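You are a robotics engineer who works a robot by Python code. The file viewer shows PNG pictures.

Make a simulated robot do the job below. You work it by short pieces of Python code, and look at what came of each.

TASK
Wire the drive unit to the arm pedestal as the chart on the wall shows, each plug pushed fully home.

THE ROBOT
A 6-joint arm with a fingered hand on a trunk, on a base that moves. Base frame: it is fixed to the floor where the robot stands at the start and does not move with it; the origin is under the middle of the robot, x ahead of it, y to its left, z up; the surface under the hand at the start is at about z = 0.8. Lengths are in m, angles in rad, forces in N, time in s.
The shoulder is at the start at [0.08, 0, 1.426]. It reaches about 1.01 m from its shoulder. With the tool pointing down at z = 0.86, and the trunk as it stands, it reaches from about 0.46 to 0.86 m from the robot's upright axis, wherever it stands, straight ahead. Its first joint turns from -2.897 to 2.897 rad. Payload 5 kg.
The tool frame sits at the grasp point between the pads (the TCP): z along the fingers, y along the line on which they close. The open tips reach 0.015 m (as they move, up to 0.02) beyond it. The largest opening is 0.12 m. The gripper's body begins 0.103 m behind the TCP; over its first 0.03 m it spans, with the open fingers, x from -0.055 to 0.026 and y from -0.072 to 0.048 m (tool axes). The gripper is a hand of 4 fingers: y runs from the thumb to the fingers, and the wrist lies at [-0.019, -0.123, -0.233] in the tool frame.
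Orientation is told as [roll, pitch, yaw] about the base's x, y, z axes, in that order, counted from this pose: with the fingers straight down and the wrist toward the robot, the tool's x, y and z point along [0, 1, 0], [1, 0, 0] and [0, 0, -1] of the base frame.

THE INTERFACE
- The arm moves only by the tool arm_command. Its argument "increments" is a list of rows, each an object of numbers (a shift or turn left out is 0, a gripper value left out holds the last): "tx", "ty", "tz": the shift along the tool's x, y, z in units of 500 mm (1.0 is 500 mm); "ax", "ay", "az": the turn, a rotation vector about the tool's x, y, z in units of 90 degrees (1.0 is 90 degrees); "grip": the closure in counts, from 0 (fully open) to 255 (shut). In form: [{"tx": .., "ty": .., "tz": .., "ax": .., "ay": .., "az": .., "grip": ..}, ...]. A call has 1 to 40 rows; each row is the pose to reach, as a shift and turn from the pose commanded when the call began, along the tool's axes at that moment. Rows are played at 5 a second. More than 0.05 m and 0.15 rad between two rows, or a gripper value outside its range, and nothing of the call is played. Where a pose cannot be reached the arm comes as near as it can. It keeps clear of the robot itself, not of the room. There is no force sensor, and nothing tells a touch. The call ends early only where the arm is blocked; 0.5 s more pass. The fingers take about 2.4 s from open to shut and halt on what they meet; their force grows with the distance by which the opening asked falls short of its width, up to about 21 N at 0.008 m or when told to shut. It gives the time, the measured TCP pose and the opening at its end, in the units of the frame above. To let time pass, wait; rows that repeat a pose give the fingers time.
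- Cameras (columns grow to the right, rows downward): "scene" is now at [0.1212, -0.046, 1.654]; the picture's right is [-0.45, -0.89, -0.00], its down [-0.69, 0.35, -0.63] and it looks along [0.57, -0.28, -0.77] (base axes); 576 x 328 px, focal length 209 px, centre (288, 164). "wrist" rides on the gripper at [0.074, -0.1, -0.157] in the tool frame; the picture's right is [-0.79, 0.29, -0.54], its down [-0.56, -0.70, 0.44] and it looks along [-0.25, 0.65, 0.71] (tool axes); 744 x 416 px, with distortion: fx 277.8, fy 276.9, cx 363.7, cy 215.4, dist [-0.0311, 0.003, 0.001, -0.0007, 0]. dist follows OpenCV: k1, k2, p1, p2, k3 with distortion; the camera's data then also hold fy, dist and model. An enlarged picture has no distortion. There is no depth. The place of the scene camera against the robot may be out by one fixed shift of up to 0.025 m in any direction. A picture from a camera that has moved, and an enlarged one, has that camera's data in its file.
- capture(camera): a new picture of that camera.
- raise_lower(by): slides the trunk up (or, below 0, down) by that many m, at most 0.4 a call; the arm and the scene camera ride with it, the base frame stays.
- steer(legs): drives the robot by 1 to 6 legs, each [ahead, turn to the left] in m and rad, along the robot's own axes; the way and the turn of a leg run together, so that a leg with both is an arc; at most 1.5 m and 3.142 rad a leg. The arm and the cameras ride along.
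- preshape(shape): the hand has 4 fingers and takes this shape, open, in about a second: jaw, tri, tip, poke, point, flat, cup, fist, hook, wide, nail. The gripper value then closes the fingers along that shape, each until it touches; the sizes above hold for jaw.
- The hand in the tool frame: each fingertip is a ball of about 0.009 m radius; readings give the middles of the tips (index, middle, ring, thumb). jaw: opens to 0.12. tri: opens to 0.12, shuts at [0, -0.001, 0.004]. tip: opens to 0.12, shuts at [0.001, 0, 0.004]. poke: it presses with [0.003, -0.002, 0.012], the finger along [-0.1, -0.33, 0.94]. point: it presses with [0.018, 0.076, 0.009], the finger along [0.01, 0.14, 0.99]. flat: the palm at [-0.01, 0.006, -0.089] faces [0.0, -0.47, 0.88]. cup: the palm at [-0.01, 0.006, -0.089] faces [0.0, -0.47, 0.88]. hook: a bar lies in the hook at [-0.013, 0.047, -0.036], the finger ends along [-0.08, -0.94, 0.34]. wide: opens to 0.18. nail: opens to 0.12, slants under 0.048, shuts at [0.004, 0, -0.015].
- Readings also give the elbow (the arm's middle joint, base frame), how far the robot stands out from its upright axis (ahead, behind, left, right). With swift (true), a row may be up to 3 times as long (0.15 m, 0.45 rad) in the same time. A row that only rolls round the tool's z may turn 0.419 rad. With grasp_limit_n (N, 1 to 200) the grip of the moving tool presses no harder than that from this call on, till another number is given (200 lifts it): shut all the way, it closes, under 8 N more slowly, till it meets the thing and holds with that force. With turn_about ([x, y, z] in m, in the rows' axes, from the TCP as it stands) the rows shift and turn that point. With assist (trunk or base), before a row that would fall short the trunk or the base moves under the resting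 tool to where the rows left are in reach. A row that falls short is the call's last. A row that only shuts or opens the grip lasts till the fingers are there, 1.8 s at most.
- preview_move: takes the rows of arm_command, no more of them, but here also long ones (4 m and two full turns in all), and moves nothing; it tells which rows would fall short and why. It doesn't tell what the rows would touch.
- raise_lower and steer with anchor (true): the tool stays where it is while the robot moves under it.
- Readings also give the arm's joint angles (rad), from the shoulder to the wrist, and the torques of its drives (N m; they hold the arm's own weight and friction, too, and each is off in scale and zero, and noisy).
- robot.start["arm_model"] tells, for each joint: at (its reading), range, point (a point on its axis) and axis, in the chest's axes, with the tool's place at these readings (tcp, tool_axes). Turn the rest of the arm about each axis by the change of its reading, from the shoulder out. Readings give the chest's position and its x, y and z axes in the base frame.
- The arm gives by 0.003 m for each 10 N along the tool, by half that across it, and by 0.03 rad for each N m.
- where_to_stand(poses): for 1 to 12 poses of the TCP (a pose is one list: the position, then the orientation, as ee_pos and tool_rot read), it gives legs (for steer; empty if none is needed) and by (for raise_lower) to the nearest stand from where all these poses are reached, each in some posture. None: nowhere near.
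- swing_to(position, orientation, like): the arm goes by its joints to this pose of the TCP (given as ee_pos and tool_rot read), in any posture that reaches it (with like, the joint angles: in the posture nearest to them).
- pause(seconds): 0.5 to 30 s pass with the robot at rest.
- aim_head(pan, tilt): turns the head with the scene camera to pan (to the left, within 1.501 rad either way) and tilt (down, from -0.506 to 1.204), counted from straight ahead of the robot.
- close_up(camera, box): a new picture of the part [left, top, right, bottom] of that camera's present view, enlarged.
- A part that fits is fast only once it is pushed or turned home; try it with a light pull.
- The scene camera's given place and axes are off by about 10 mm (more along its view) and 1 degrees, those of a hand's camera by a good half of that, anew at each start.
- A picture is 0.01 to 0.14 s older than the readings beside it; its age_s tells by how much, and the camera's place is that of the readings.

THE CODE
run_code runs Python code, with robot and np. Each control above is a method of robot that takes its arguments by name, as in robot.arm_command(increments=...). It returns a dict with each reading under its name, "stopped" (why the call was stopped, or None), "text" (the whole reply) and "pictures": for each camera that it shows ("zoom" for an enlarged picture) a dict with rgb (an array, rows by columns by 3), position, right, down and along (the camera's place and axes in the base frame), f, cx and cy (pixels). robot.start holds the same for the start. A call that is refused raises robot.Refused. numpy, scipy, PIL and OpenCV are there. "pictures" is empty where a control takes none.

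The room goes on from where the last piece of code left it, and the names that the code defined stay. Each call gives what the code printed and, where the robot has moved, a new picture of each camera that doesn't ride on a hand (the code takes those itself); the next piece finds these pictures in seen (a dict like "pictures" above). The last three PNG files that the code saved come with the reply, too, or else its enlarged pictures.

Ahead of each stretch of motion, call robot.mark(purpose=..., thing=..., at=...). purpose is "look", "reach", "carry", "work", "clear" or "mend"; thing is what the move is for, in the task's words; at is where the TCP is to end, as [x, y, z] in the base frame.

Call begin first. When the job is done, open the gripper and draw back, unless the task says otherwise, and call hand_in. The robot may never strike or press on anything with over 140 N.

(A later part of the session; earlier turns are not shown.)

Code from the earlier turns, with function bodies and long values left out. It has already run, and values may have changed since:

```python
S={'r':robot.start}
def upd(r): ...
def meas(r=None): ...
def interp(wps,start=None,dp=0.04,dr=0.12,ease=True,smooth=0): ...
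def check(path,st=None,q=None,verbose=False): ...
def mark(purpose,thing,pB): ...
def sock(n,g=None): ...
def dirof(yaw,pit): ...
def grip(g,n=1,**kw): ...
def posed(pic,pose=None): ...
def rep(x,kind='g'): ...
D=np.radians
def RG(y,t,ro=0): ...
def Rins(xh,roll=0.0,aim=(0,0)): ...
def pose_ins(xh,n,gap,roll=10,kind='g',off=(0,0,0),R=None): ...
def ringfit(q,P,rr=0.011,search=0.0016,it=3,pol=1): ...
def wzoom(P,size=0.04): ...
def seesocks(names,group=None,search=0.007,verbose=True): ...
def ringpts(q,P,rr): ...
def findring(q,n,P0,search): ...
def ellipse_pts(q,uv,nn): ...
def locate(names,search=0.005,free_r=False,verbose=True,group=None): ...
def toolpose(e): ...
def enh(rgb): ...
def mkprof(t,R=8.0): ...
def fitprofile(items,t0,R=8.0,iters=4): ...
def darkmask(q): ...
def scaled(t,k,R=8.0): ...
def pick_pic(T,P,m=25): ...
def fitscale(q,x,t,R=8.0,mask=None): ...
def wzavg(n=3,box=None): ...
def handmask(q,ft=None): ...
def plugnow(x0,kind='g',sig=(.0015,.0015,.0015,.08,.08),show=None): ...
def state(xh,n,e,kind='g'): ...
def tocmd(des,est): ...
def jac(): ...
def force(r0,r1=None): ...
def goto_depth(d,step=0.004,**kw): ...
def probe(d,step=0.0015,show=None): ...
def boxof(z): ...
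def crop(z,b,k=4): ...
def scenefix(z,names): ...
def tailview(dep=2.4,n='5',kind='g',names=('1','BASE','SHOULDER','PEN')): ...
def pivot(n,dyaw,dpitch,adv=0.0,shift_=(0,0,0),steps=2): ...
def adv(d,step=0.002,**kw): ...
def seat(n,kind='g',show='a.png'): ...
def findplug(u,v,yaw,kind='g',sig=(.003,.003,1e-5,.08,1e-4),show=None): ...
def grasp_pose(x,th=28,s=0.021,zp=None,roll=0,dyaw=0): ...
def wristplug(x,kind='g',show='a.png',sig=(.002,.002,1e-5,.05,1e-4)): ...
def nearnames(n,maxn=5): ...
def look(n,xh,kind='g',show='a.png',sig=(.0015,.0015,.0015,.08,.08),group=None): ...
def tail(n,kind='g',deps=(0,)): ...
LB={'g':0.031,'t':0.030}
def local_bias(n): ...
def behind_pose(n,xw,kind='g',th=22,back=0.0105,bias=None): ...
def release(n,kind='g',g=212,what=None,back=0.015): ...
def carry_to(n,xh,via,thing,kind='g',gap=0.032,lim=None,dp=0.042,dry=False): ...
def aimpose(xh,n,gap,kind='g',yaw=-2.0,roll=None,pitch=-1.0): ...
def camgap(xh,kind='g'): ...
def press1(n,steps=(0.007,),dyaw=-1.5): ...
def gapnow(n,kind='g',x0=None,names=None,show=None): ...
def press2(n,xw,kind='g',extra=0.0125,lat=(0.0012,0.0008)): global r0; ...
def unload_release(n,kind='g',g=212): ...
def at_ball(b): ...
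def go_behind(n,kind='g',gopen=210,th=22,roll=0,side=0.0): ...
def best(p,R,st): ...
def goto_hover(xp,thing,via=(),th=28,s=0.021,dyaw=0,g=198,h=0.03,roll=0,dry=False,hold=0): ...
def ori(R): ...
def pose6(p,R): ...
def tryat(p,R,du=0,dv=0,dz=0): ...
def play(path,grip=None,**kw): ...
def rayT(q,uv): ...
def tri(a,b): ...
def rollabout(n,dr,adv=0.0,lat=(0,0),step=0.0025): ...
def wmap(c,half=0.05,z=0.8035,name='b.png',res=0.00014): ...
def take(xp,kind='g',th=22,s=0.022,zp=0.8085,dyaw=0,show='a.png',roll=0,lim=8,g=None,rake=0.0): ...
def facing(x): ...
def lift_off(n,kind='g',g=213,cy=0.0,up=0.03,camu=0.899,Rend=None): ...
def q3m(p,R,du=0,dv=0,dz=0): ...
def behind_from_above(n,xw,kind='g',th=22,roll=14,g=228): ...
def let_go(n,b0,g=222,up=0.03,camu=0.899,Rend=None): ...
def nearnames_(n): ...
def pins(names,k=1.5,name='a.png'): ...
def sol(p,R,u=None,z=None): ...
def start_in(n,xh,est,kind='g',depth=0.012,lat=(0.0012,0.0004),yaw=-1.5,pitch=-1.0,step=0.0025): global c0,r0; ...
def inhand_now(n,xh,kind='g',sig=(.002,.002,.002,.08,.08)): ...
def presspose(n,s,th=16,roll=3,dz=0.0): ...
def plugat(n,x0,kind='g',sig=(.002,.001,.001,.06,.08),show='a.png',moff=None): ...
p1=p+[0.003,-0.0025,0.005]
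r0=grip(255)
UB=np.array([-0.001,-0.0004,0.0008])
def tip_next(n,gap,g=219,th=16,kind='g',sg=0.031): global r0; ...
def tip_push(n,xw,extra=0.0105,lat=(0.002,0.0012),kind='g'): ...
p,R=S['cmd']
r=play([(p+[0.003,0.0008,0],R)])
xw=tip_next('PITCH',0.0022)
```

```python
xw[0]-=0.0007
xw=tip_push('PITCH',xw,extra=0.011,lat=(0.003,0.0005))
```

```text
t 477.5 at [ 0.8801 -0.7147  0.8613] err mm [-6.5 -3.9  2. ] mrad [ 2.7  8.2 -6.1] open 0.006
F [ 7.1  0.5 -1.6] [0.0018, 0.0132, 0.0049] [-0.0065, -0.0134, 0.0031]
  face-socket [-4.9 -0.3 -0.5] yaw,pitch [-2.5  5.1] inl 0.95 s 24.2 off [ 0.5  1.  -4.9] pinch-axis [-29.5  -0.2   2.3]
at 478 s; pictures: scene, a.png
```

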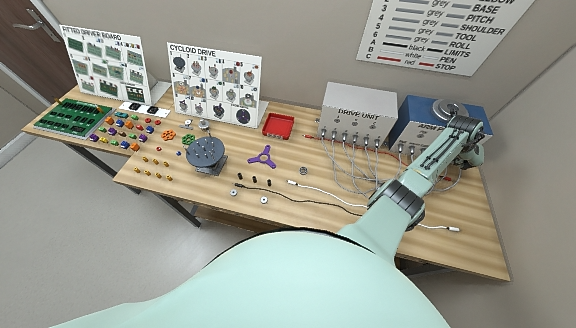

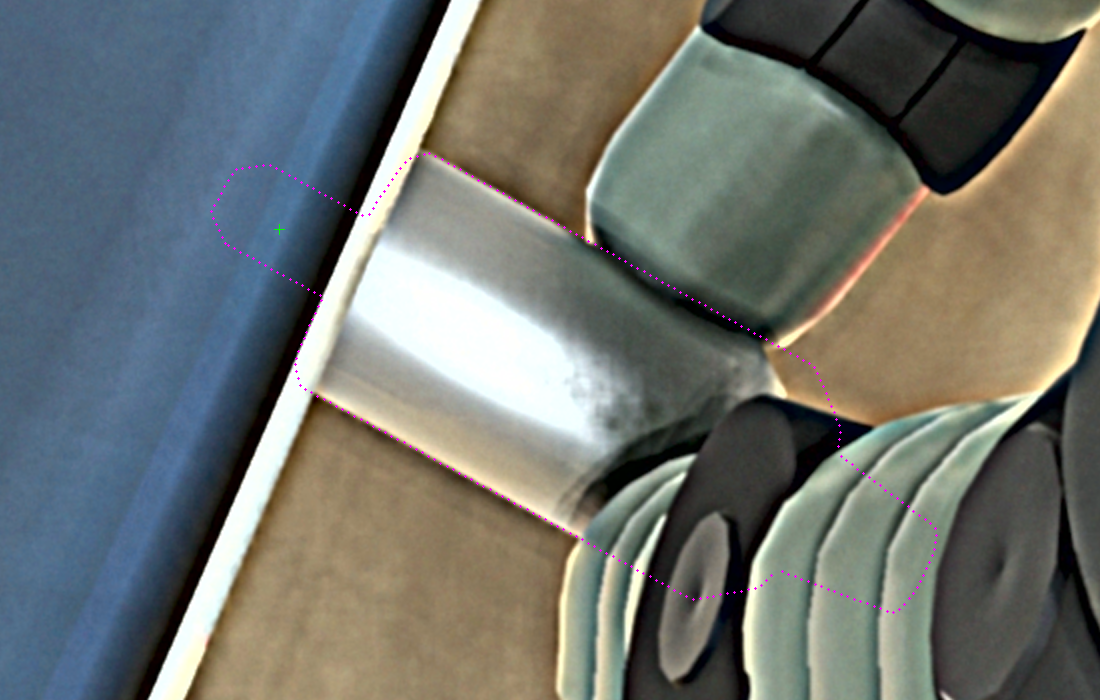

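```python
mark('mend',S['what'],S['cmd'][0]+[-0.009,0,-0.004])
p,R=S['cmd']; pm=meas()[0]; p1=pm-np.array([-0.002,-0.001,0.0008])+[-0.0005,0,0]; p2=p1+[-0.004,0,-0.0035]
play([(0.5*(p+p1),R),(p1,R),(p1,R),(p1,R),(p2,R),(p2,R)],grip=[None,None,217,217,217,217])
xw=plugat('PITCH',np.r_[sock('PITCH')-[0.0015,0,0],0,D(3)],sig=(.001,.001,.001,.05,.05))
```

```text
t 479.7 at [ 0.8778 -0.7147  0.8582] err mm [ 0.2 -1.   1.2] mrad [ 2.6  0.2 -3.5] open 0.0182
  face-socket [ 0.1 -0.  -0.3] yaw,pitch [-2.   5.7] inl 0.93 s 29.0 off [ 0.3  1.2 -2.4] pinch-axis [-29.1  -0.2  -0.7]
at 480 s; pictures: scene, a.png
```

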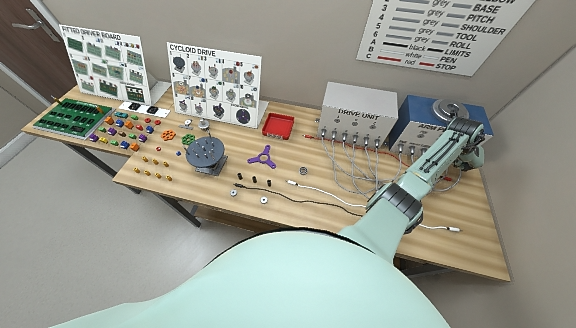

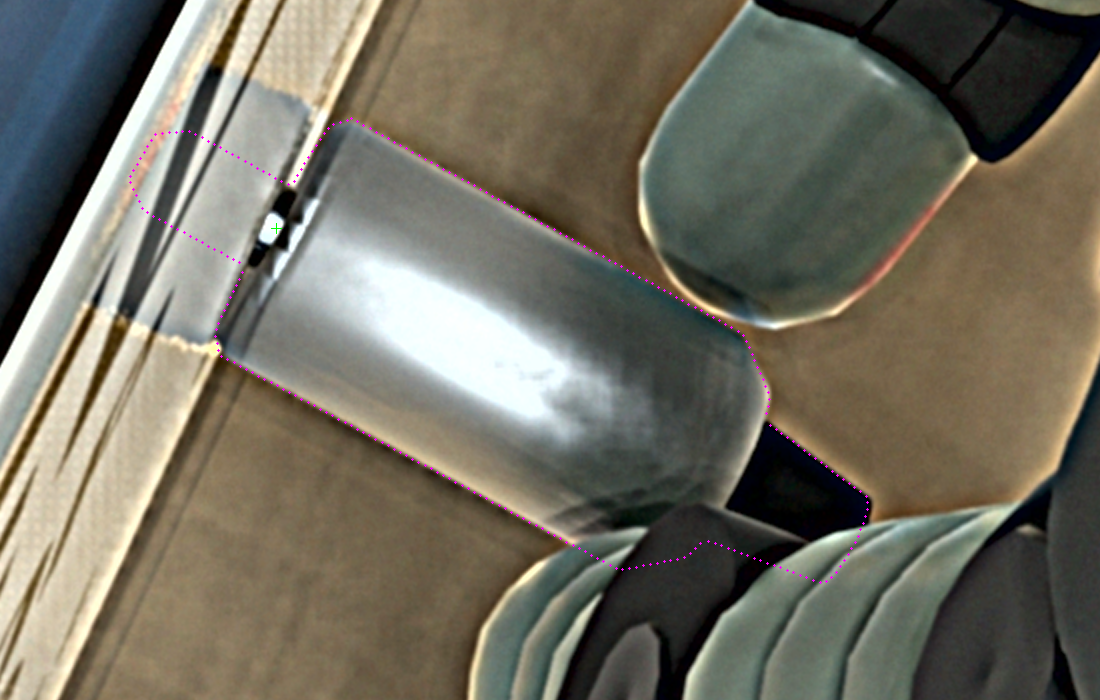

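```python
def tip_press(n,xw,gap,extra=0.0095,lat=(0.002,0.001),kind='g',sg=0.0305,below=0.0006):
    global r0
    p,R=S['cmd']; pm,Rm=meas(); ft=np.array(S['r']['fingertips']); c=pm+S['moff']+Rm@((ft[0]+ft[3])/2); a=dirof(*xw[3:])
    p1=p+(xw[:3]-sg*a-c)-[0,0,below]; d=sg*a; d[0]=0; mark('work',S['what'],p1+d+[gap,0,0])
    r0=play([(p1,R),(p1,R),(p1,R)],grip=[None,None,255]); print('  tips',r0['fingertips'][0],r0['fingertips'][3])
    r=play(interp([(p1+d+[0.0025,0,0],R,0.0025),(p1+d+[gap+extra,lat[0],lat[1]],R,0.003)],ease=False)); print('F',force(r0).round(1),r['fingertips'][0],r['fingertips'][3])
    return plugat(n,np.r_[sock(n),0,0],kind,sig=(.001,.001,.001,.05,.05))
xw=tip_press('PITCH',xw,0.001)
```

```text
t 481.5 at [ 0.8758 -0.7125  0.8545] err mm [-0.7 -0.1  0.7] mrad [ 2.6  0.2 -3.5] open 0.0107
  tips [0.0022, 0.0129, 0.0038] [-0.0007, -0.014, 0.0031]
t 483.0 at [ 0.8776 -0.7144  0.8573] err mm [-9.3 -2.9 -0.6] mrad [  5.7   9.2 -16. ] open 0.0088
F [12.4  6.   5.3] [0.01, 0.0119, 0.0051] [-0.0067, -0.011, 0.0008]
  face-socket [-2.  -0.6  0.8] yaw,pitch [-0.4 -6.6] inl 0.93 s 26.1 off [0.4 0.3 3.5] pinch-axis [-28.4  -0.7   0.3]
at 483 s; pictures: scene, a.png
```

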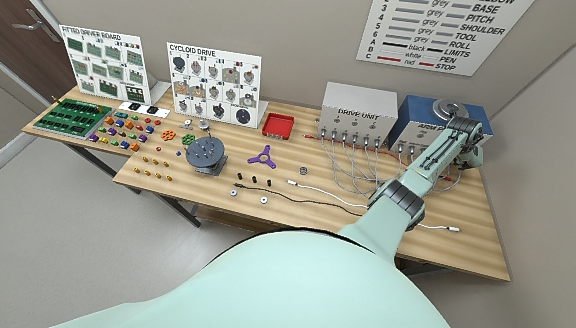

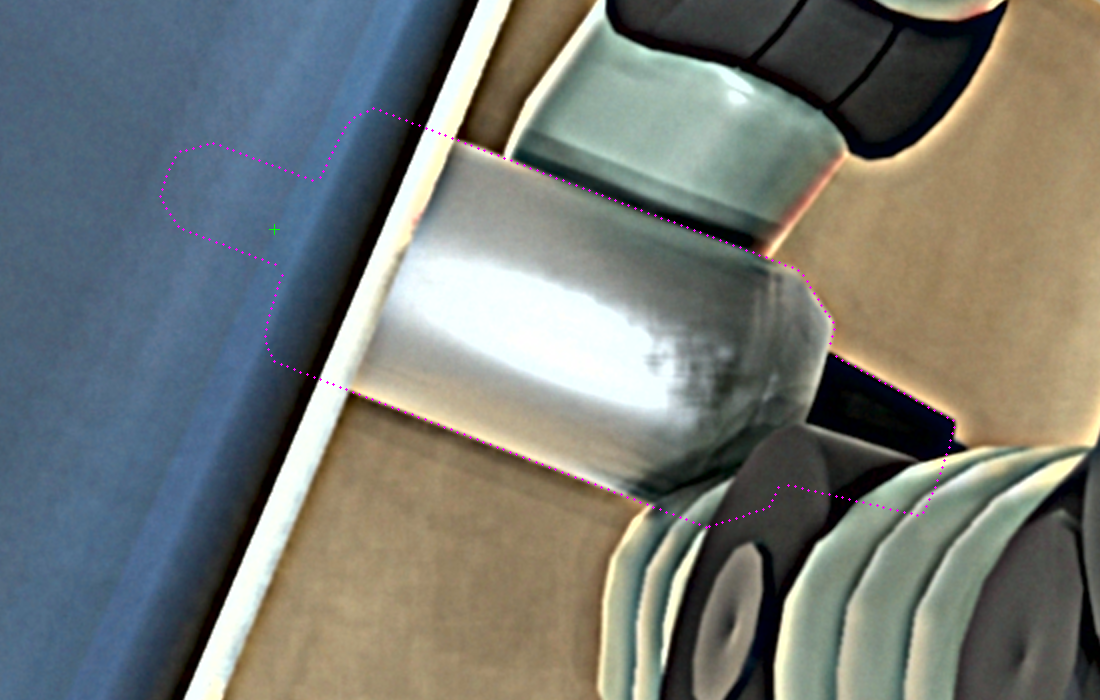

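```python
p,R=S['cmd']; pm=meas()[0]; p1=pm-UB+[-0.0005,0,-0.001]
mark('mend',S['what'],p1+[-0.015,0,0.04])
NC=np.array([0.0038,-0.0003,-0.0157])
def nailpose(n,s,th=21,roll=3,dz=0.0,dv=0.0):
    R=RG(0,th,roll); c=sock(n)+[-s,dv,dz]; return c-R@NC,R
ph,Rh=nailpose('PITCH',0.05,21,6,0.062)
play([(0.5*(p+p1),R),(p1,R),(p1,R),(p1,R),(p1,R)]+interp([(p1+[-0.002,0,0.015],R,0.015),(ph,Rh,0.025)],start=(p1,R),ease=False),grip=[None,None]+[212]*20)
r=upd(robot.preshape(shape='nail')); r=grip(232); print(r['fingertips'])
xw=gapnow('PITCH','g',x0=np.r_[sock('PITCH')-[0.002,0,0],0,0],show='a.png')
```

```text
t 485.9 at [ 0.859  -0.7121  0.9005] err mm [-1.3  0.3  0.9] mrad [-4.7  0.5  1.6] open 0.0192
t 489.9 open 0.0107 [0.0052, 0.0149, -0.0156] [0.0029, -0.0162, -0.0162] None
[[0.0052, 0.0149, -0.0156], [-0.0118, -0.0046, -0.0556], [-0.0327, -0.01, -0.0651], [0.0029, -0.0162, -0.0162]]
  face-socket [-0.6  1.   2. ] yaw,pitch [-0.7 -1. ] inl 0.96 s 51.5 off [ -1.    0.3 -59.9] p-cmd [-1.3  1.   0.5]
at 490 s; pictures: scene, a.png
```

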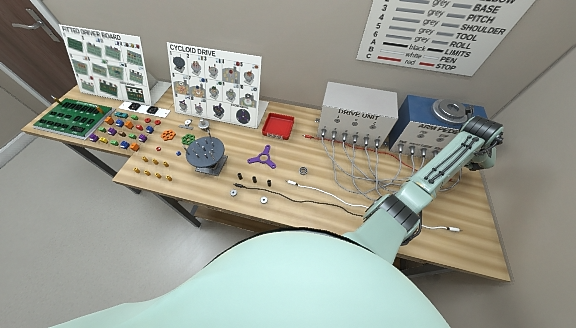

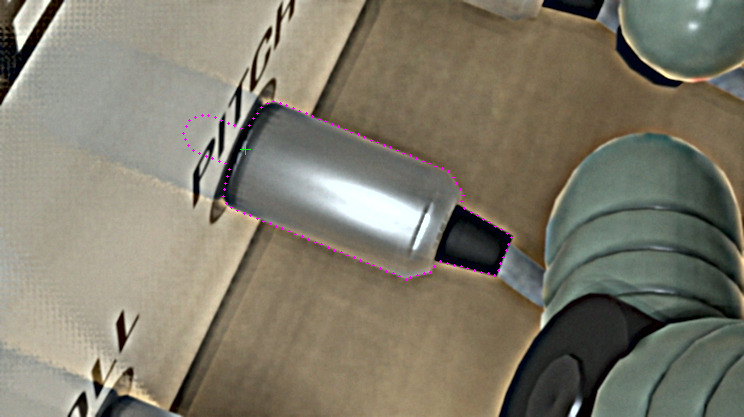

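```python
UB=np.array([-0.001,0.0003,0.0008])   # true minus command when unloaded
def nail_take(n,gap,roll,th=21,kind='g',via=(),g=None,dv=0.0,dz=0.0):
    global r0
    s=LB[kind]+gap
    pa,Rn=nailpose(n,s+0.012,th,roll,dz,dv); pb,_=nailpose(n,s+0.0065,th,roll,dz*0.5-0.0005,dv*0.5); pa-=UB; pb-=UB
    S['what']='plug in %s, pressed home'%n; mark('reach',S['what'],pb)
    path=interp(list(via)+[(pa+[0,0,0.016],Rn,0.025),(pa,Rn,0.008)],ease=False); check(path)
    r0=play(path+[(pb,Rn),(pb,Rn)],grip=[g]*len(path)+[246,255],grasp_limit_n=200)
    xw=gapnow(n,kind,x0=np.r_[sock(n)-[gap,0,0],0,0],show='a.png'); print('  tips',r0['fingertips'][0],r0['fingertips'][3]); S['b0']=S['bias_now'].copy(); return xw
def nail_push(n,xw,extra=0.008,lat=(0.002,0.0012),kind='g'):
    p,R=S['cmd']; a=dirof(*xw[3:]); c=S['pinch']; s=(xw[:3]-c)@a; d=0.036*a; d[0]=0
    gap=max(0,sock(n)[0]-xw[0]); slack=max(0,s-LB[kind]-0.0045); mark('work',S['what'],p+[gap+slack,0,0])
    r=play(interp([(p+d*0.8+[slack+0.002,0,0],R,0.004),(p+d*0.8+[slack+gap+extra,lat[0],lat[1]],R,0.003)],ease=False)); print('F',force(r0).round(1),r['fingertips'][0],r['fingertips'][3])
    return gapnow(n,kind,x0=np.r_[sock(n),0,0],show='a.png')
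xw=nail_take('PITCH',0.0006,8)
```

```text
rows 4 min margin 0.73 max joint step 0.08 end q [ 0.65  0.79  0.95 -0.24 -1.18  1.1 ]
t 492.0 at [ 0.8719 -0.7124  0.8381] err mm [-1.3 -0.3  1.8] mrad [-1.6 -4.4  0.9] open 0.0041
  face-socket [-0.5  0.2  0.9] yaw,pitch [ 2.1 -1.1] inl 1.00 s 38.9 off [ 0.1 -0.7  1.2] p-cmd [-1.3  0.2  0.8]
  tips [0.0045, 0.0101, -0.0159] [0.0021, -0.0099, -0.0179]
at 492 s; pictures: scene, a.png
```

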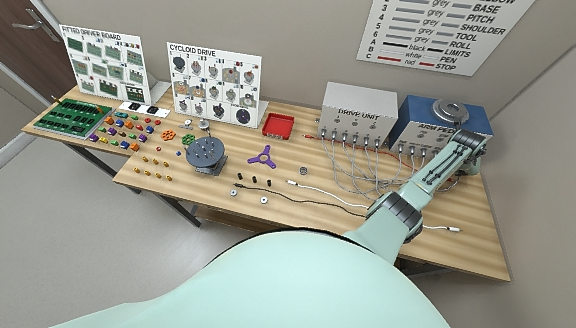

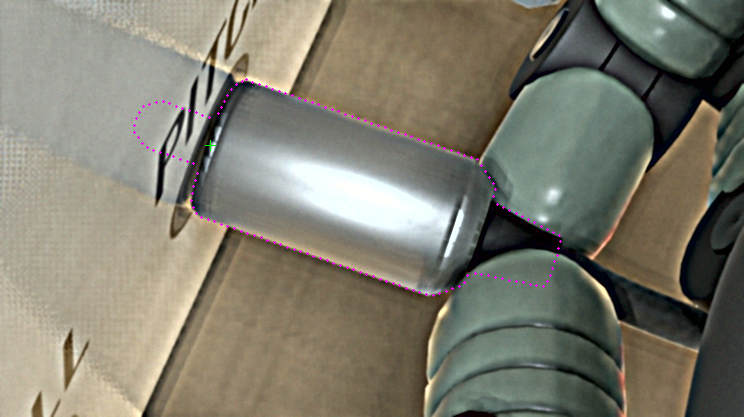

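```python
xw=nail_push('PITCH',xw)
```

```text
t 493.1 at [ 0.8746 -0.7137  0.8379] err mm [-10.5  -4.7   0.9] mrad [  1.3  -6.4 -10.4] open 0.0037
F [18.7  2.7  1.6] [0.0045, 0.0101, -0.0159] [0.0009, -0.0088, -0.0185]
  face-socket [-0.4  0.2  1.1] yaw,pitch [ 3.8 -0.6] inl 0.96 s 37.4 off [ 0.1 -0.6  1.2] p-cmd [-10.9  -3.5   0.2]
at 493 s; pictures: scene, a.png
```

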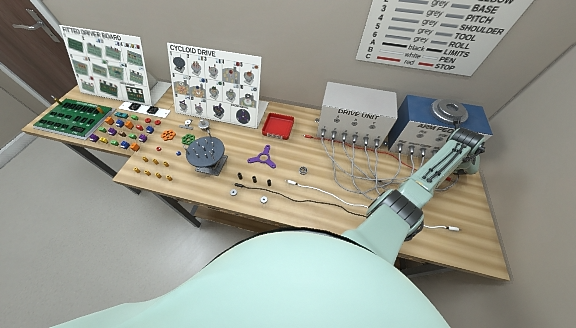

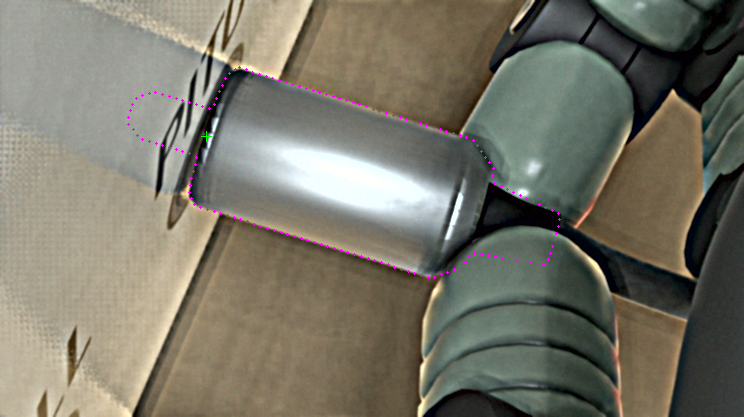

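```python
def straighten(n,xw,kind='g',k=1.2):
    a=dirof(*xw[3:]); d=0.036*a*k; d[0]=0
    if np.linalg.norm(d)<0.0016: return xw
    p,R=S['cmd']; r=play(interp([(p+d,R,0.002)],ease=False)); print('F',force(r0).round(1))
    return gapnow(n,kind,x0=np.r_[sock(n),0,0],show='b.png')
def nail_leave(n,g=231):
    p,R=S['cmd']; p1=p+S['bias_now']-S['b0']+[-0.0005,0,0]; mark('clear','plug in '+n,p1+[-0.012,0,0.026])
    path=[(0.5*(p+p1),R),(p1,R),(p1,R),(p1,R),(p1+[-0.004,0,0],R),(p1+[-0.009,0,0.001],R),(p1+[-0.011,0,0.012],R),(p1+[-0.012,0,0.026],R)]
    play(path,grip=[None,None,238,238,238,g,g,g])
xw=straighten('PITCH',xw)
nail_leave('PITCH')
xw=nail_take('TOOL',0.0022,13)
```

```text
t 493.8 at [ 0.8744 -0.7108  0.8369] err mm [-10.7  -4.7   0.4] mrad [  1.3  -7.4 -12.5] open 0.0037
F [17.5  5.2  2.1]
  face-socket [-0.2  0.5  1.1] yaw,pitch [1.4 0.1] inl 0.97 s 37.5 off [ 0.  -0.6  1.3] p-cmd [-10.7  -4.5   0. ]
t 496.2 at [ 0.8613 -0.7109  0.8617] err mm [-1.9 -0.   0. ] mrad [ 1.4 -0.5 -3.6] open 0.0122
rows 4 min margin 0.60 max joint step 0.19 end q [ 0.73  0.96  0.64 -0.14 -1.08  1.05]
t 498.3 at [ 0.8715 -0.7571  0.8366] err mm [-0.2 -1.4  0. ] mrad [ 1.1 -0.5 -1.6] open 0.0024
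  face-socket [-1.1  0.3  0.2] yaw,pitch [1.  1.9] inl 0.99 s 38.6 off [ 0.  -0.6 -0.1] p-cmd [-0.8  0.  -0.5]
  tips [0.0051, 0.0092, -0.0156] [0.0027, -0.0112, -0.017]
at 498 s; pictures: scene, b.png, a.png
```

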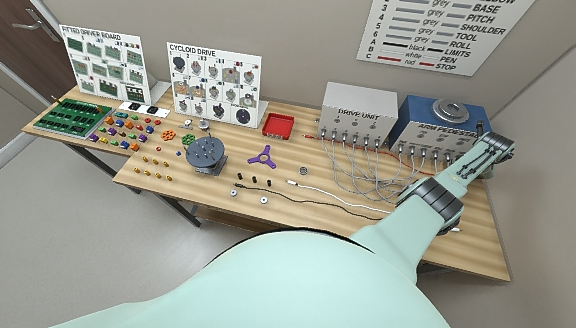

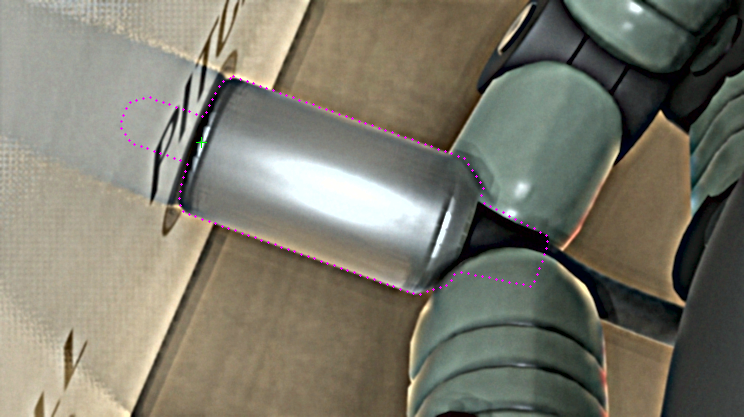

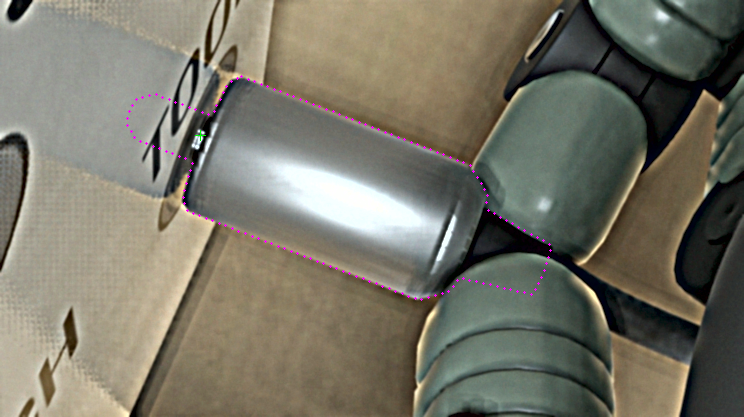

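```python
xw=nail_push('TOOL',xw,extra=0.007,lat=(0.004,0.0008))
xw=straighten('TOOL',xw)
if xw[0]-sock('TOOL')[0]>-0.0006:
    nail_leave('TOOL')
    # on the way to ELBOW the camera passes the panel's plane
    ph,Rh=nailpose('ELBOW',0.044,15.5,2,0.03); ph-=UB; mark('reach','plug in ELBOW, pressed home',ph-[0,0,0.03])
    play(interp([(ph,Rh,0.035)],ease=False))
    pins(['SHOULDER','ELBOW','ROLL','PITCH','TOOL'],name='c.png')
```

```text
t 499.4 at [ 0.8742 -0.7562  0.8366] err mm [-8.8 -4.9 -1.7] mrad [  4.1  -0.5 -10.6] open 0.0027
F [19.   3.6  0.7] [0.0051, 0.0092, -0.0156] [0.0015, -0.0091, -0.018]
  face-socket [ 0.1  0.2 -0.3] yaw,pitch [ 0.2 -0.1] inl 0.98 s 37.7 off [-0.   0.1  0.1] p-cmd [-9.2 -3.6 -1.4]
t 501.8 at [ 0.8614 -0.7553  0.8637] err mm [-0.7 -0.4  0.3] mrad [ 1.1 -2.4 -3.1] open 0.0108
t 503.1 at [ 0.8656 -0.6249  0.8691] err mm [ 0.3 -1.2  2.5] mrad [-2.9 -0.5  1.5] open 0.0108
cam [ 0.8952 -0.531   1.043 ]
at 503 s; pictures: scene, a.png, c.png
```

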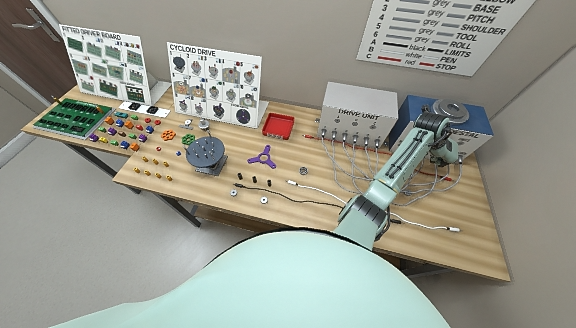

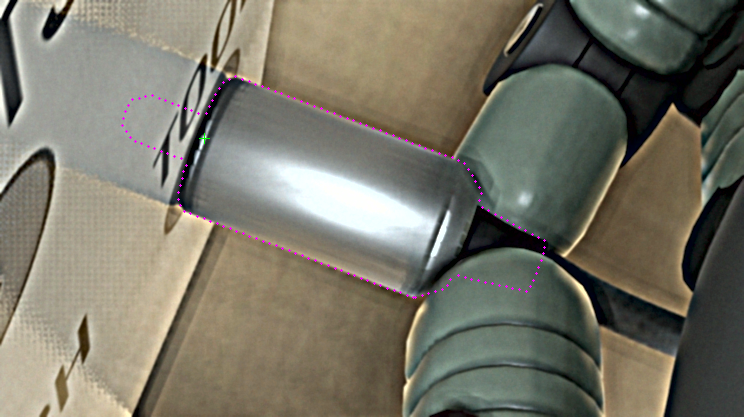

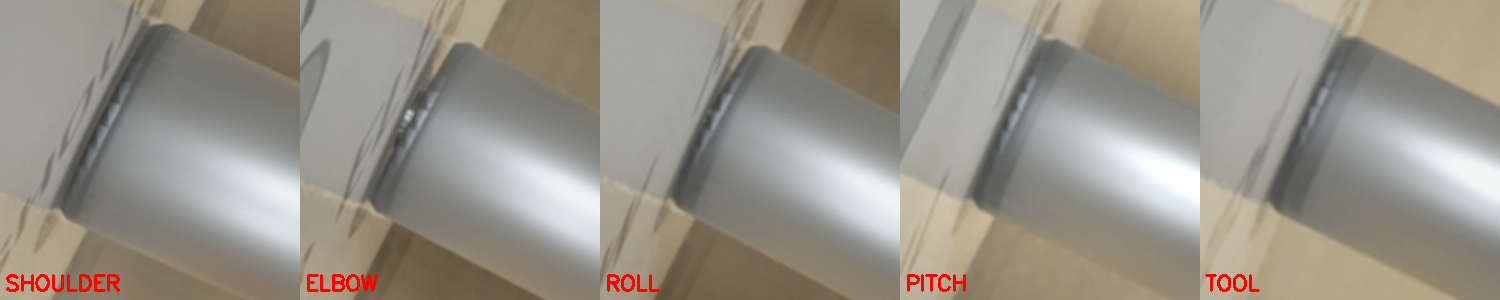

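```python
xw=nail_take('ELBOW',0.001,5)
xw=nail_push('ELBOW',xw,extra=0.0065,lat=(0.003,0.0008))
xw=straighten('ELBOW',xw)
if xw[0]-sock('ELBOW')[0]>-0.0006:
    nail_leave('ELBOW')
    ph,Rh=nailpose('BASE',0.044,15.5,-4,0.03); ph-=UB; mark('reach','plug in BASE, pressed home',ph-[0,0,0.03])
    play(interp([(ph,Rh,0.035)],ease=False))
    pins(['BASE','SHOULDER','ELBOW','ROLL','PITCH'],name='c.png')
```

```text
rows 3 min margin 0.66 max joint step 0.09 end q [ 0.52  0.61  1.26 -0.34 -1.31  1.19]
t 504.8 at [ 0.8718 -0.6248  0.8369] err mm [-0.6 -1.9  0.6] mrad [-1.3  2.5  2.7] open 0.0038
  face-socket [-0.5  0.3  0.3] yaw,pitch [1.7 2.7] inl 0.97 s 38.9 off [ 0.2 -0.4 -2.9] p-cmd [-1.4 -0.2  1. ]
  tips [0.0061, 0.0097, -0.0162] [0.0017, -0.0107, -0.0188]
t 506.0 at [ 0.8693 -0.6249  0.8378] err mm [-13.5  -5.9  -0.6] mrad [ -4.2   7.6 -26.9] open 0.0026
F [25.5  5.   3.2] [0.0099, 0.0106, -0.014] [0.0048, -0.0085, -0.0179]
  face-socket [-0.2  0.1  0.3] yaw,pitch [2.8 1.5] inl 0.97 s 37.6 off [-0.   0.7 -1.1] p-cmd [-13.9  -4.5  -1.9]
t 506.7 at [ 0.8703 -0.6227  0.8379] err mm [-12.5  -5.7  -1.7] mrad [  1.8   3.5 -26.2] open 0.0034
F [21.3  7.9  4.5]
  face-socket [-0.  -0.1 -0.4] yaw,pitch [-1.4 -4.7] inl 0.97 s 37.0 off [0.1 1.5 0.7] p-cmd [-12.9  -4.9  -2.3]
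t 509.1 at [ 0.8584 -0.6241  0.8631] err mm [-0.4 -2.5  0.8] mrad [-1.3 -0.5 -2.5] open 0.0124
t 510.3 at [ 0.864  -0.5374  0.8674] err mm [-1.1 -1.9  0.7] mrad [-4.2  0.5 -4.5] open 0.0124
cam [ 0.8943 -0.4258  1.0303]
at 510 s; pictures: scene, a.png, b.png, c.png
```

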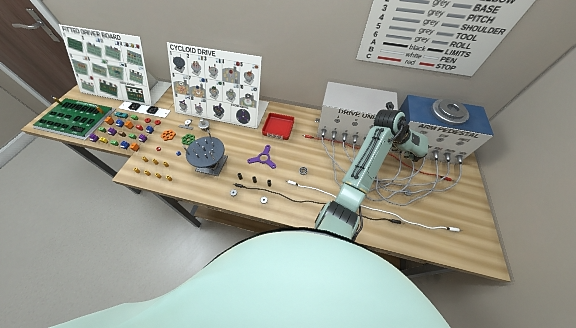

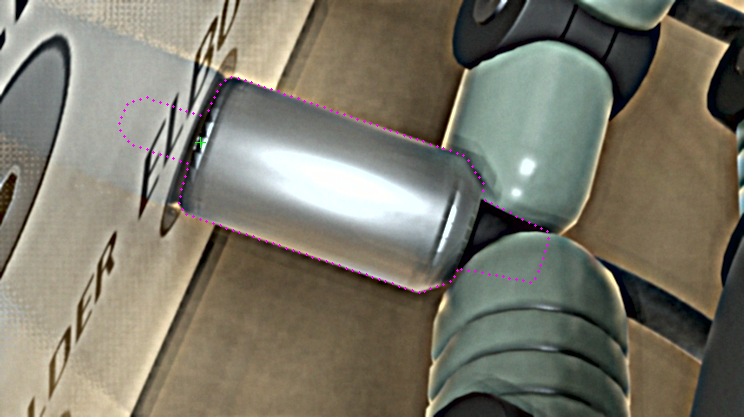

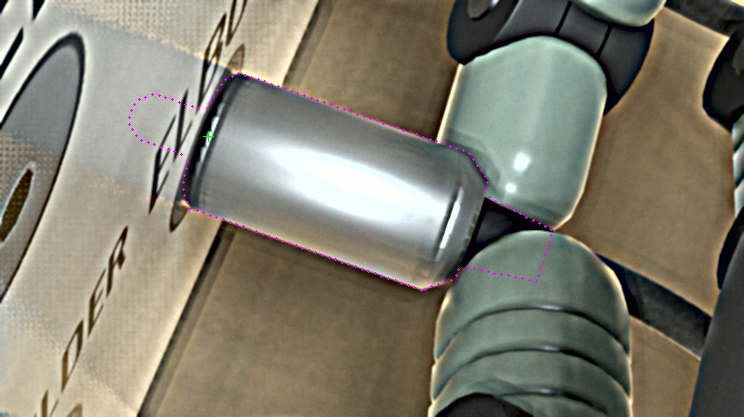

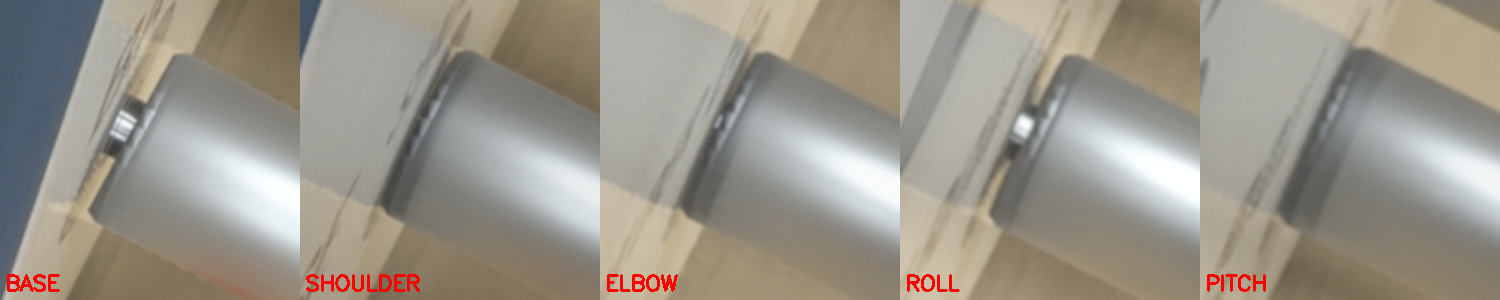

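```python
xw=nail_take('BASE',0.0016,-11,dv=0.001)
print(force(S['r']).round(1))
```

```text
rows 4 min margin 0.61 max joint step 0.10 end q [ 0.29  0.44  1.44 -0.71 -1.3   1.37]
t 512.5 at [ 0.8705 -0.5398  0.8388] err mm [-0.9 -2.9  2.2] mrad [4.  2.5 1. ] open 0.0039
  face-socket [-1.2 -1.  -0.6] yaw,pitch [-0.   2.7] inl 0.98 s 37.3 off [ 0.1 -1.1 -1.4] p-cmd [-0.7 -0.4  0.6]
  tips [0.0049, 0.0099, -0.0142] [0.0032, -0.0111, -0.0165]
[0. 0. 0.]
at 512 s; pictures: scene, a.png
```

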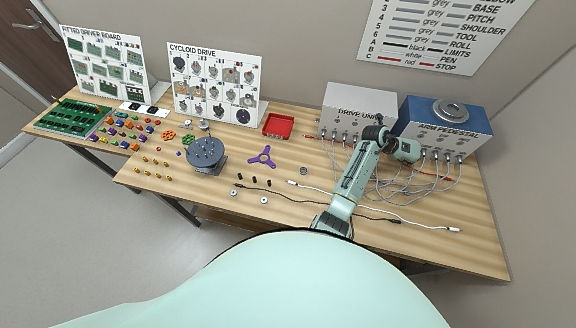

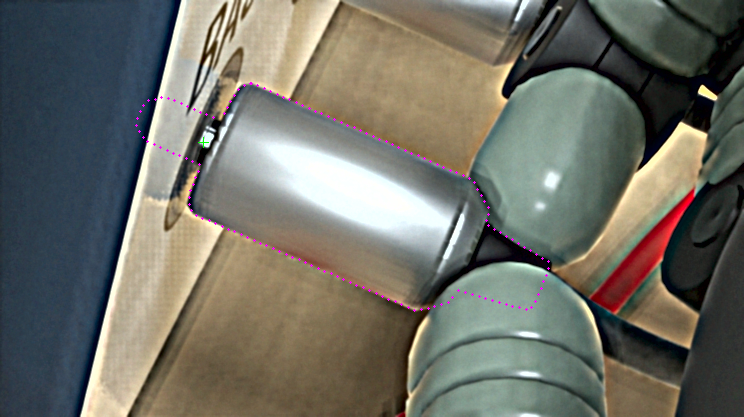

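```python
xw=nail_push('BASE',xw,extra=0.0065,lat=(0.003,0.0))
xw=straighten('BASE',xw,k=0.8)
if xw[0]-sock('BASE')[0]>-0.0006:
    nail_leave('BASE')
    ph,Rh=presspose('ELBOW',0.034,16,3,0.052); ph-=UB; mark('reach','plug in ROLL, pressed home',presspose('ROLL',0.025)[0])
    play(interp([(ph,Rh,0.035)],ease=False))
    pins(['BASE','SHOULDER','ELBOW','ROLL','PITCH'],name='c.png')
```

```text
t 513.8 at [ 0.8733 -0.5375  0.8392] err mm [-7.6 -3.6  1.3] mrad [  6.   -0.5 -10.4] open 0.0028
F [14.4  6.   2.6] [0.0049, 0.0099, -0.0142] [0.0015, -0.0093, -0.0183]
  face-socket [ 0.  -0.8 -0.6] yaw,pitch [-3.3 -4.4] inl 0.99 s 36.9 off [0.1 0.7 1.2] p-cmd [-7.4 -2.   0.5]
t 514.5 at [ 0.8725 -0.538   0.8375] err mm [-8.4 -2.5  1.8] mrad [ 4.  -2.5 -7. ] open 0.0029
F [14.7  2.1 -1.4]
  face-socket [ 0.1 -1.3 -0.7] yaw,pitch [-1.5 -2.2] inl 1.00 s 37.0 off [0.  0.1 0.6] p-cmd [-7.4 -1.4  1.8]
t 516.9 at [ 0.8625 -0.5363  0.8643] err mm [0.8 0.2 1.4] mrad [3.  2.5 1. ] open 0.0108
t 518.5 at [ 0.8714 -0.6252  0.9082] err mm [-1.4 -1.  -0.1] mrad [1.6 0.3 0.5] open 0.0107
cam [ 0.8996 -0.5351  1.0843]
at 519 s; pictures: scene, a.png, b.png, c.png
```

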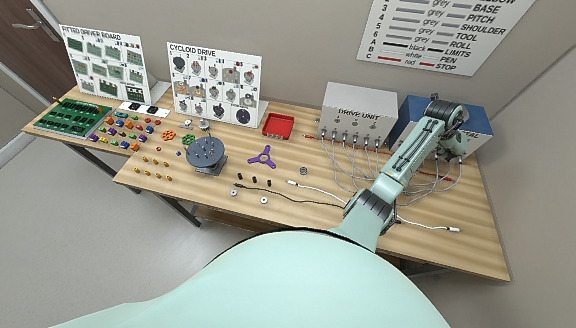

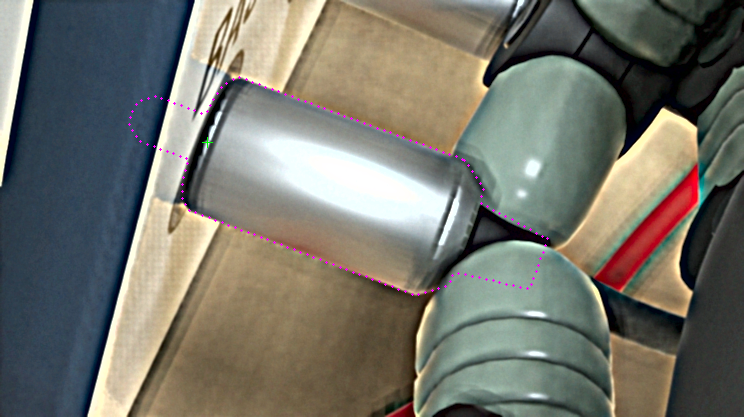

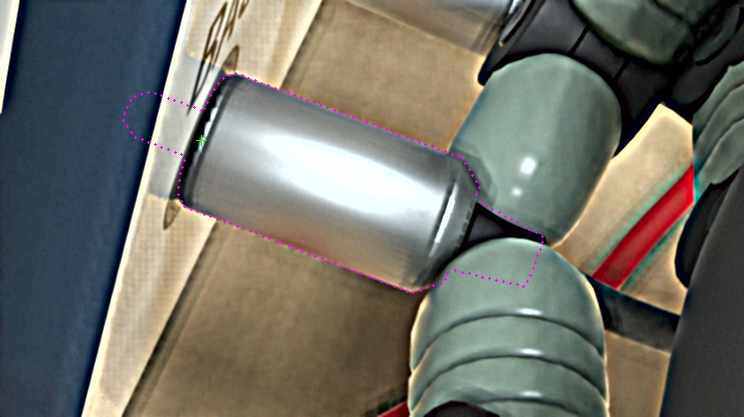

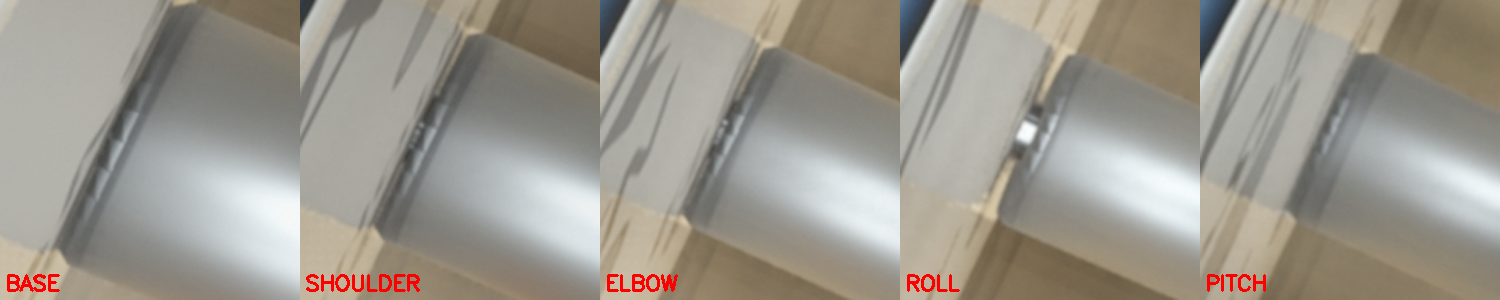

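```python
r=upd(robot.preshape(shape='tip'))
S['what']='plug in ROLL, pressed home'
def tip_down(n,gap,via=(),g=208,th=21,sg=0.0235,roll=3,hold=0):
    pn,Rn=presspose(n,gap+sg,th,roll); pn=pn-UB; S['what']='plug in %s, pressed home'%n; mark('reach',S['what'],pn)
    path=interp(list(via)+[(pn+[0,0,0.028],Rn,0.035),(pn+[0,0,0.012],Rn,0.016),(pn,Rn,0.008)],ease=False); check(path)
    play(path,grip=g)
    xw=gapnow(n,'g',x0=np.r_[sock(n)-[gap,0,0],0,0],show='a.png'); S['b0']=S['bias_now'].copy(); return xw
grip(208)
xw=tip_down('ROLL',0.0015)
```

```text
t 522.2 open 0.0219 [0.0016, 0.0194, 0.005] [0.0001, -0.0216, 0.0041] None
rows 4 min margin 0.63 max joint step 0.12 end q [ 0.56  0.71  1.12 -0.35 -1.25  1.16]
t 523.4 at [ 0.8809 -0.6719  0.8569] err mm [-0.7 -2.7  0.8] mrad [ 1.6  1.5 -0.4] open 0.0218
  face-socket [-0.9 -0.   0.4] yaw,pitch [2.5 2.7] inl 0.98 s 23.8 off [ 0.  -1.4  0.9] p-cmd [-0.7 -0.5 -0.2]
at 523 s; pictures: scene, a.png
```

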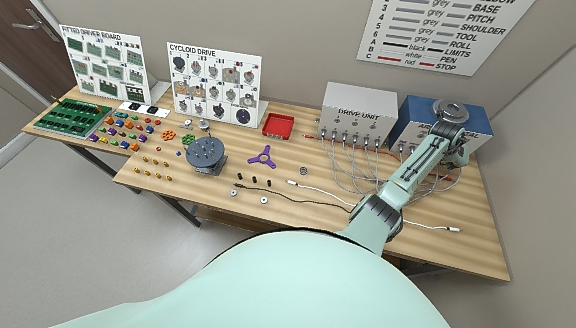

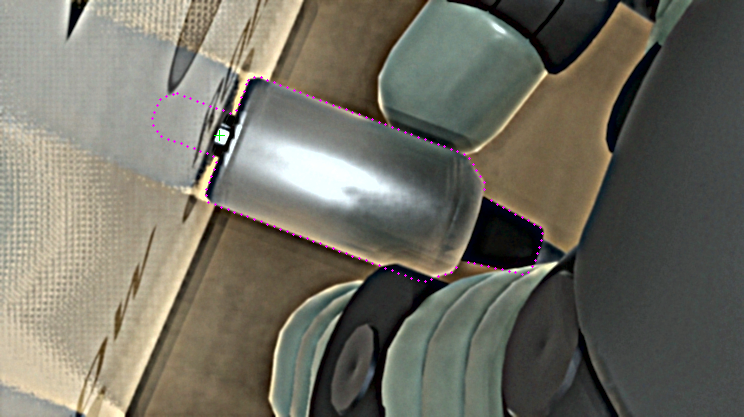

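```python
def tip_body(n,xw,extra=0.007,lat=(0.002,0.0003)):
    global r0
    p,R=S['cmd']; c=S['pinch']; a=dirof(*xw[3:]); s=(xw[:3]-c)@a
    p1=p+(xw[:3]-s*a-c)+[0,0,0.0004]; d=s*a; d[0]=0; gap=max(0,sock(n)[0]-xw[0])+0.0004; mark('work',S['what'],p1+d+[gap,0,0])
    r0=play([(p1,R),(p1,R)],grip=[None,255],grasp_limit_n=200); print('  tips',r0['fingertips'][0],r0['fingertips'][3])
    r=play(interp([(p1+d+[0.002,0,0],R,0.0025),(p1+d+[gap+extra,lat[0],lat[1]],R,0.0025)],ease=False)); print('F',force(r0).round(1),r['fingertips'][0],r['fingertips'][3])
    return gapnow(n,'g',x0=np.r_[sock(n),0,0],show='a.png')
xw=tip_body('ROLL',xw)
```

```text
t 525.3 at [ 0.8817 -0.6709  0.8571] err mm [ 0.  -0.3 -0.3] mrad [ 1.6  2.5 -5.4] open 0.0086
  tips [0.0019, 0.0133, 0.0055] [0.001, -0.0151, 0.0032]
t 526.4 at [ 0.8829 -0.6725  0.8581] err mm [-7.1 -5.  -0.7] mrad [ 4.7  9.5 -8. ] open 0.0086
F [12.2  2.1 -0.4] [0.0019, 0.0133, 0.0055] [-0.002, -0.0139, 0.0025]
  face-socket [-0.7 -0.1  0.8] yaw,pitch [ 4.6 -0.2] inl 0.96 s 22.6 off [ 0.1 -0.7 -0. ] p-cmd [-6.6 -2.9 -0.5]
at 526 s; pictures: scene, a.png
```

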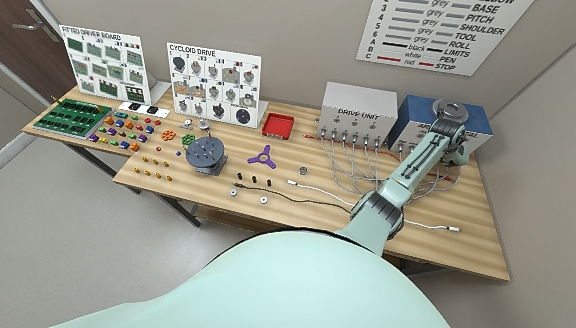

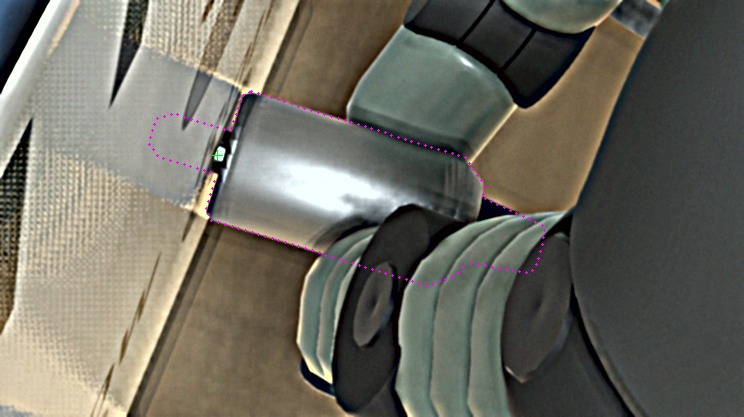

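```python
p,R=S['cmd']; r=play(interp([(p+[0.001,0.003,0],R,0.0016)],ease=False)); print('F',force(r0).round(1),r['fingertips'][0],r['fingertips'][3])
xw=gapnow('ROLL','g',x0=np.r_[sock('ROLL'),0,0],show='a.png')
```

```text
t 527.1 at [ 0.8843 -0.6701  0.8577] err mm [-6.7 -5.6 -1.1] mrad [ 3.7  9.5 -9. ] open 0.0085
F [13.4  4.3 -0.1] [0.0019, 0.0142, 0.0055] [-0.0008, -0.0127, 0.0032]
no rings
  face-socket [0.8 0.5 1.8] yaw,pitch [2.6 1.1] inl 0.94 s 22.0 off [-0.   0.   0.2] p-cmd [-6.2 -4.1 -0.1]
at 527 s; pictures: scene, a.png
```

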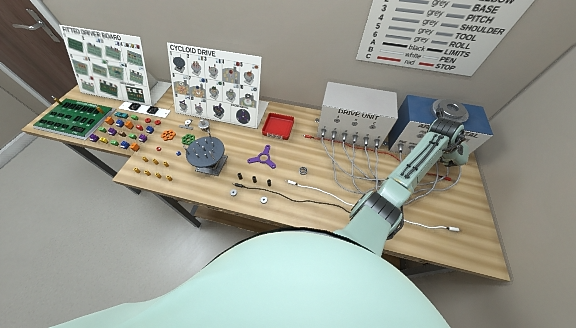

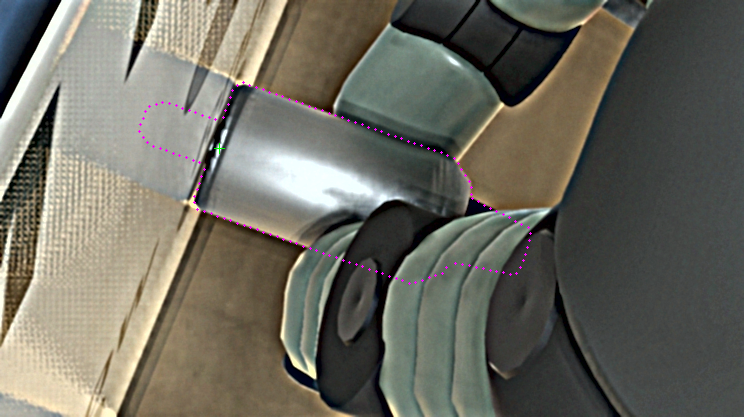

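```python
def tip_leave(n,g=208,e0=np.array([-0.0003,-0.0012,0.0])):
    p,R=S['cmd']; p1=meas()[0]-e0+[0.0005,0,0]; mark('clear','plug in '+n,p1+[0,0,0.028])
    play([(0.5*(p+p1),R),(p1,R),(p1,R),(p1,R),(p1,R),(p1+[0,0,0.012],R),(p1+[0,0,0.028],R)],grip=[None,None]+[g]*5)
tip_leave('ROLL')
pins(['SHOULDER','ELBOW','ROLL','PITCH','TOOL'],name='b.png')
xw=tip_down('5',0.0017)
```

```text
t 529.8 at [ 0.8842 -0.6704  0.886 ] err mm [-0.8 -1.4  0.3] mrad [ 2.6  1.5 -3.4] open 0.0227
cam [ 0.8981 -0.5807  1.064 ]
rows 11 min margin 0.36 max joint step 0.09 end q [ 0.11  0.47  1.55 -0.56 -1.6   1.46]
t 532.3 at [ 0.8794 -0.3961  0.8574] err mm [-0.8 -0.8  1.3] mrad [ 2.6  1.5 -3.4] open 0.0227
  face-socket [-1.6  0.3  0.8] yaw,pitch [2.8 2.4] inl 0.97 s 22.6 off [-0.  -0.5  0.6] p-cmd [ 0.1 -0.4  0.8]
at 532 s; pictures: scene, b.png, a.png
```

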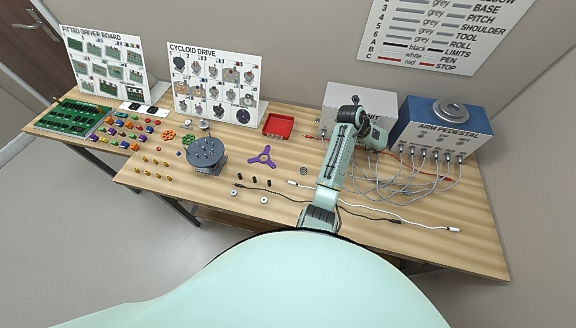

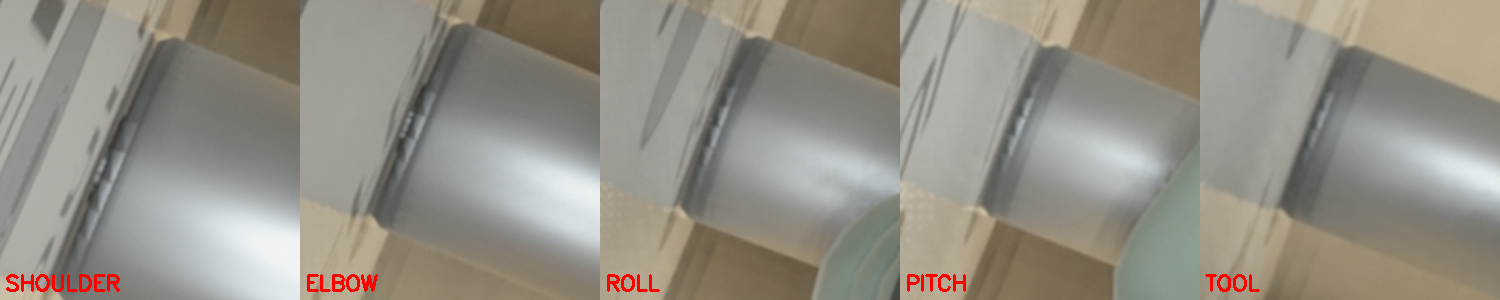

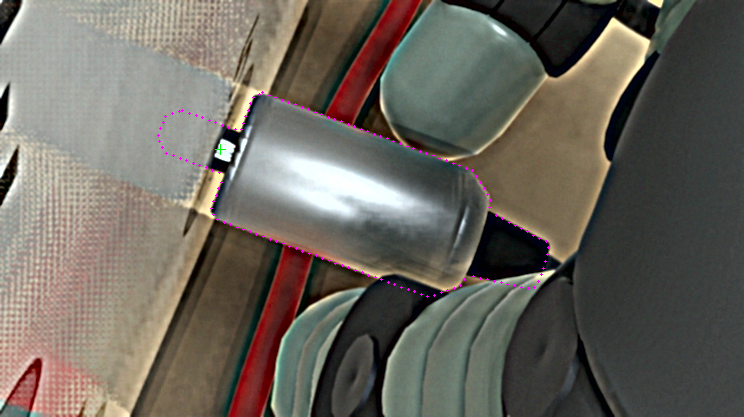

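```python
xw=tip_body('5',xw,extra=0.007,lat=(0.0028,0.0003))
```

```text
t 534.0 at [ 0.8778 -0.3986  0.8571] err mm [-2.5 -2.8 -0. ] mrad [ 3.7  4.5 -6.3] open 0.0099
  tips [0.0096, 0.014, 0.0056] [0.0006, -0.0135, 0.0031]
t 535.3 at [ 0.8862 -0.3912  0.8605] err mm [-3.   0.7  2.1] mrad [ 1.6  6.5 -2.2] open 0.0096
F [ 3.5 -1.7 -1.1] [0.0023, 0.0127, 0.0046] [0.0045, -0.0132, 0.0031]
no rings
  face-socket [-0.5  0.8  0.1] yaw,pitch [-1.8  1.2] inl 0.83 s 15.7 off [ 0.  -2.4 -4.3] p-cmd [-3.1  0.4  1.6]
at 535 s; pictures: scene, a.png
```

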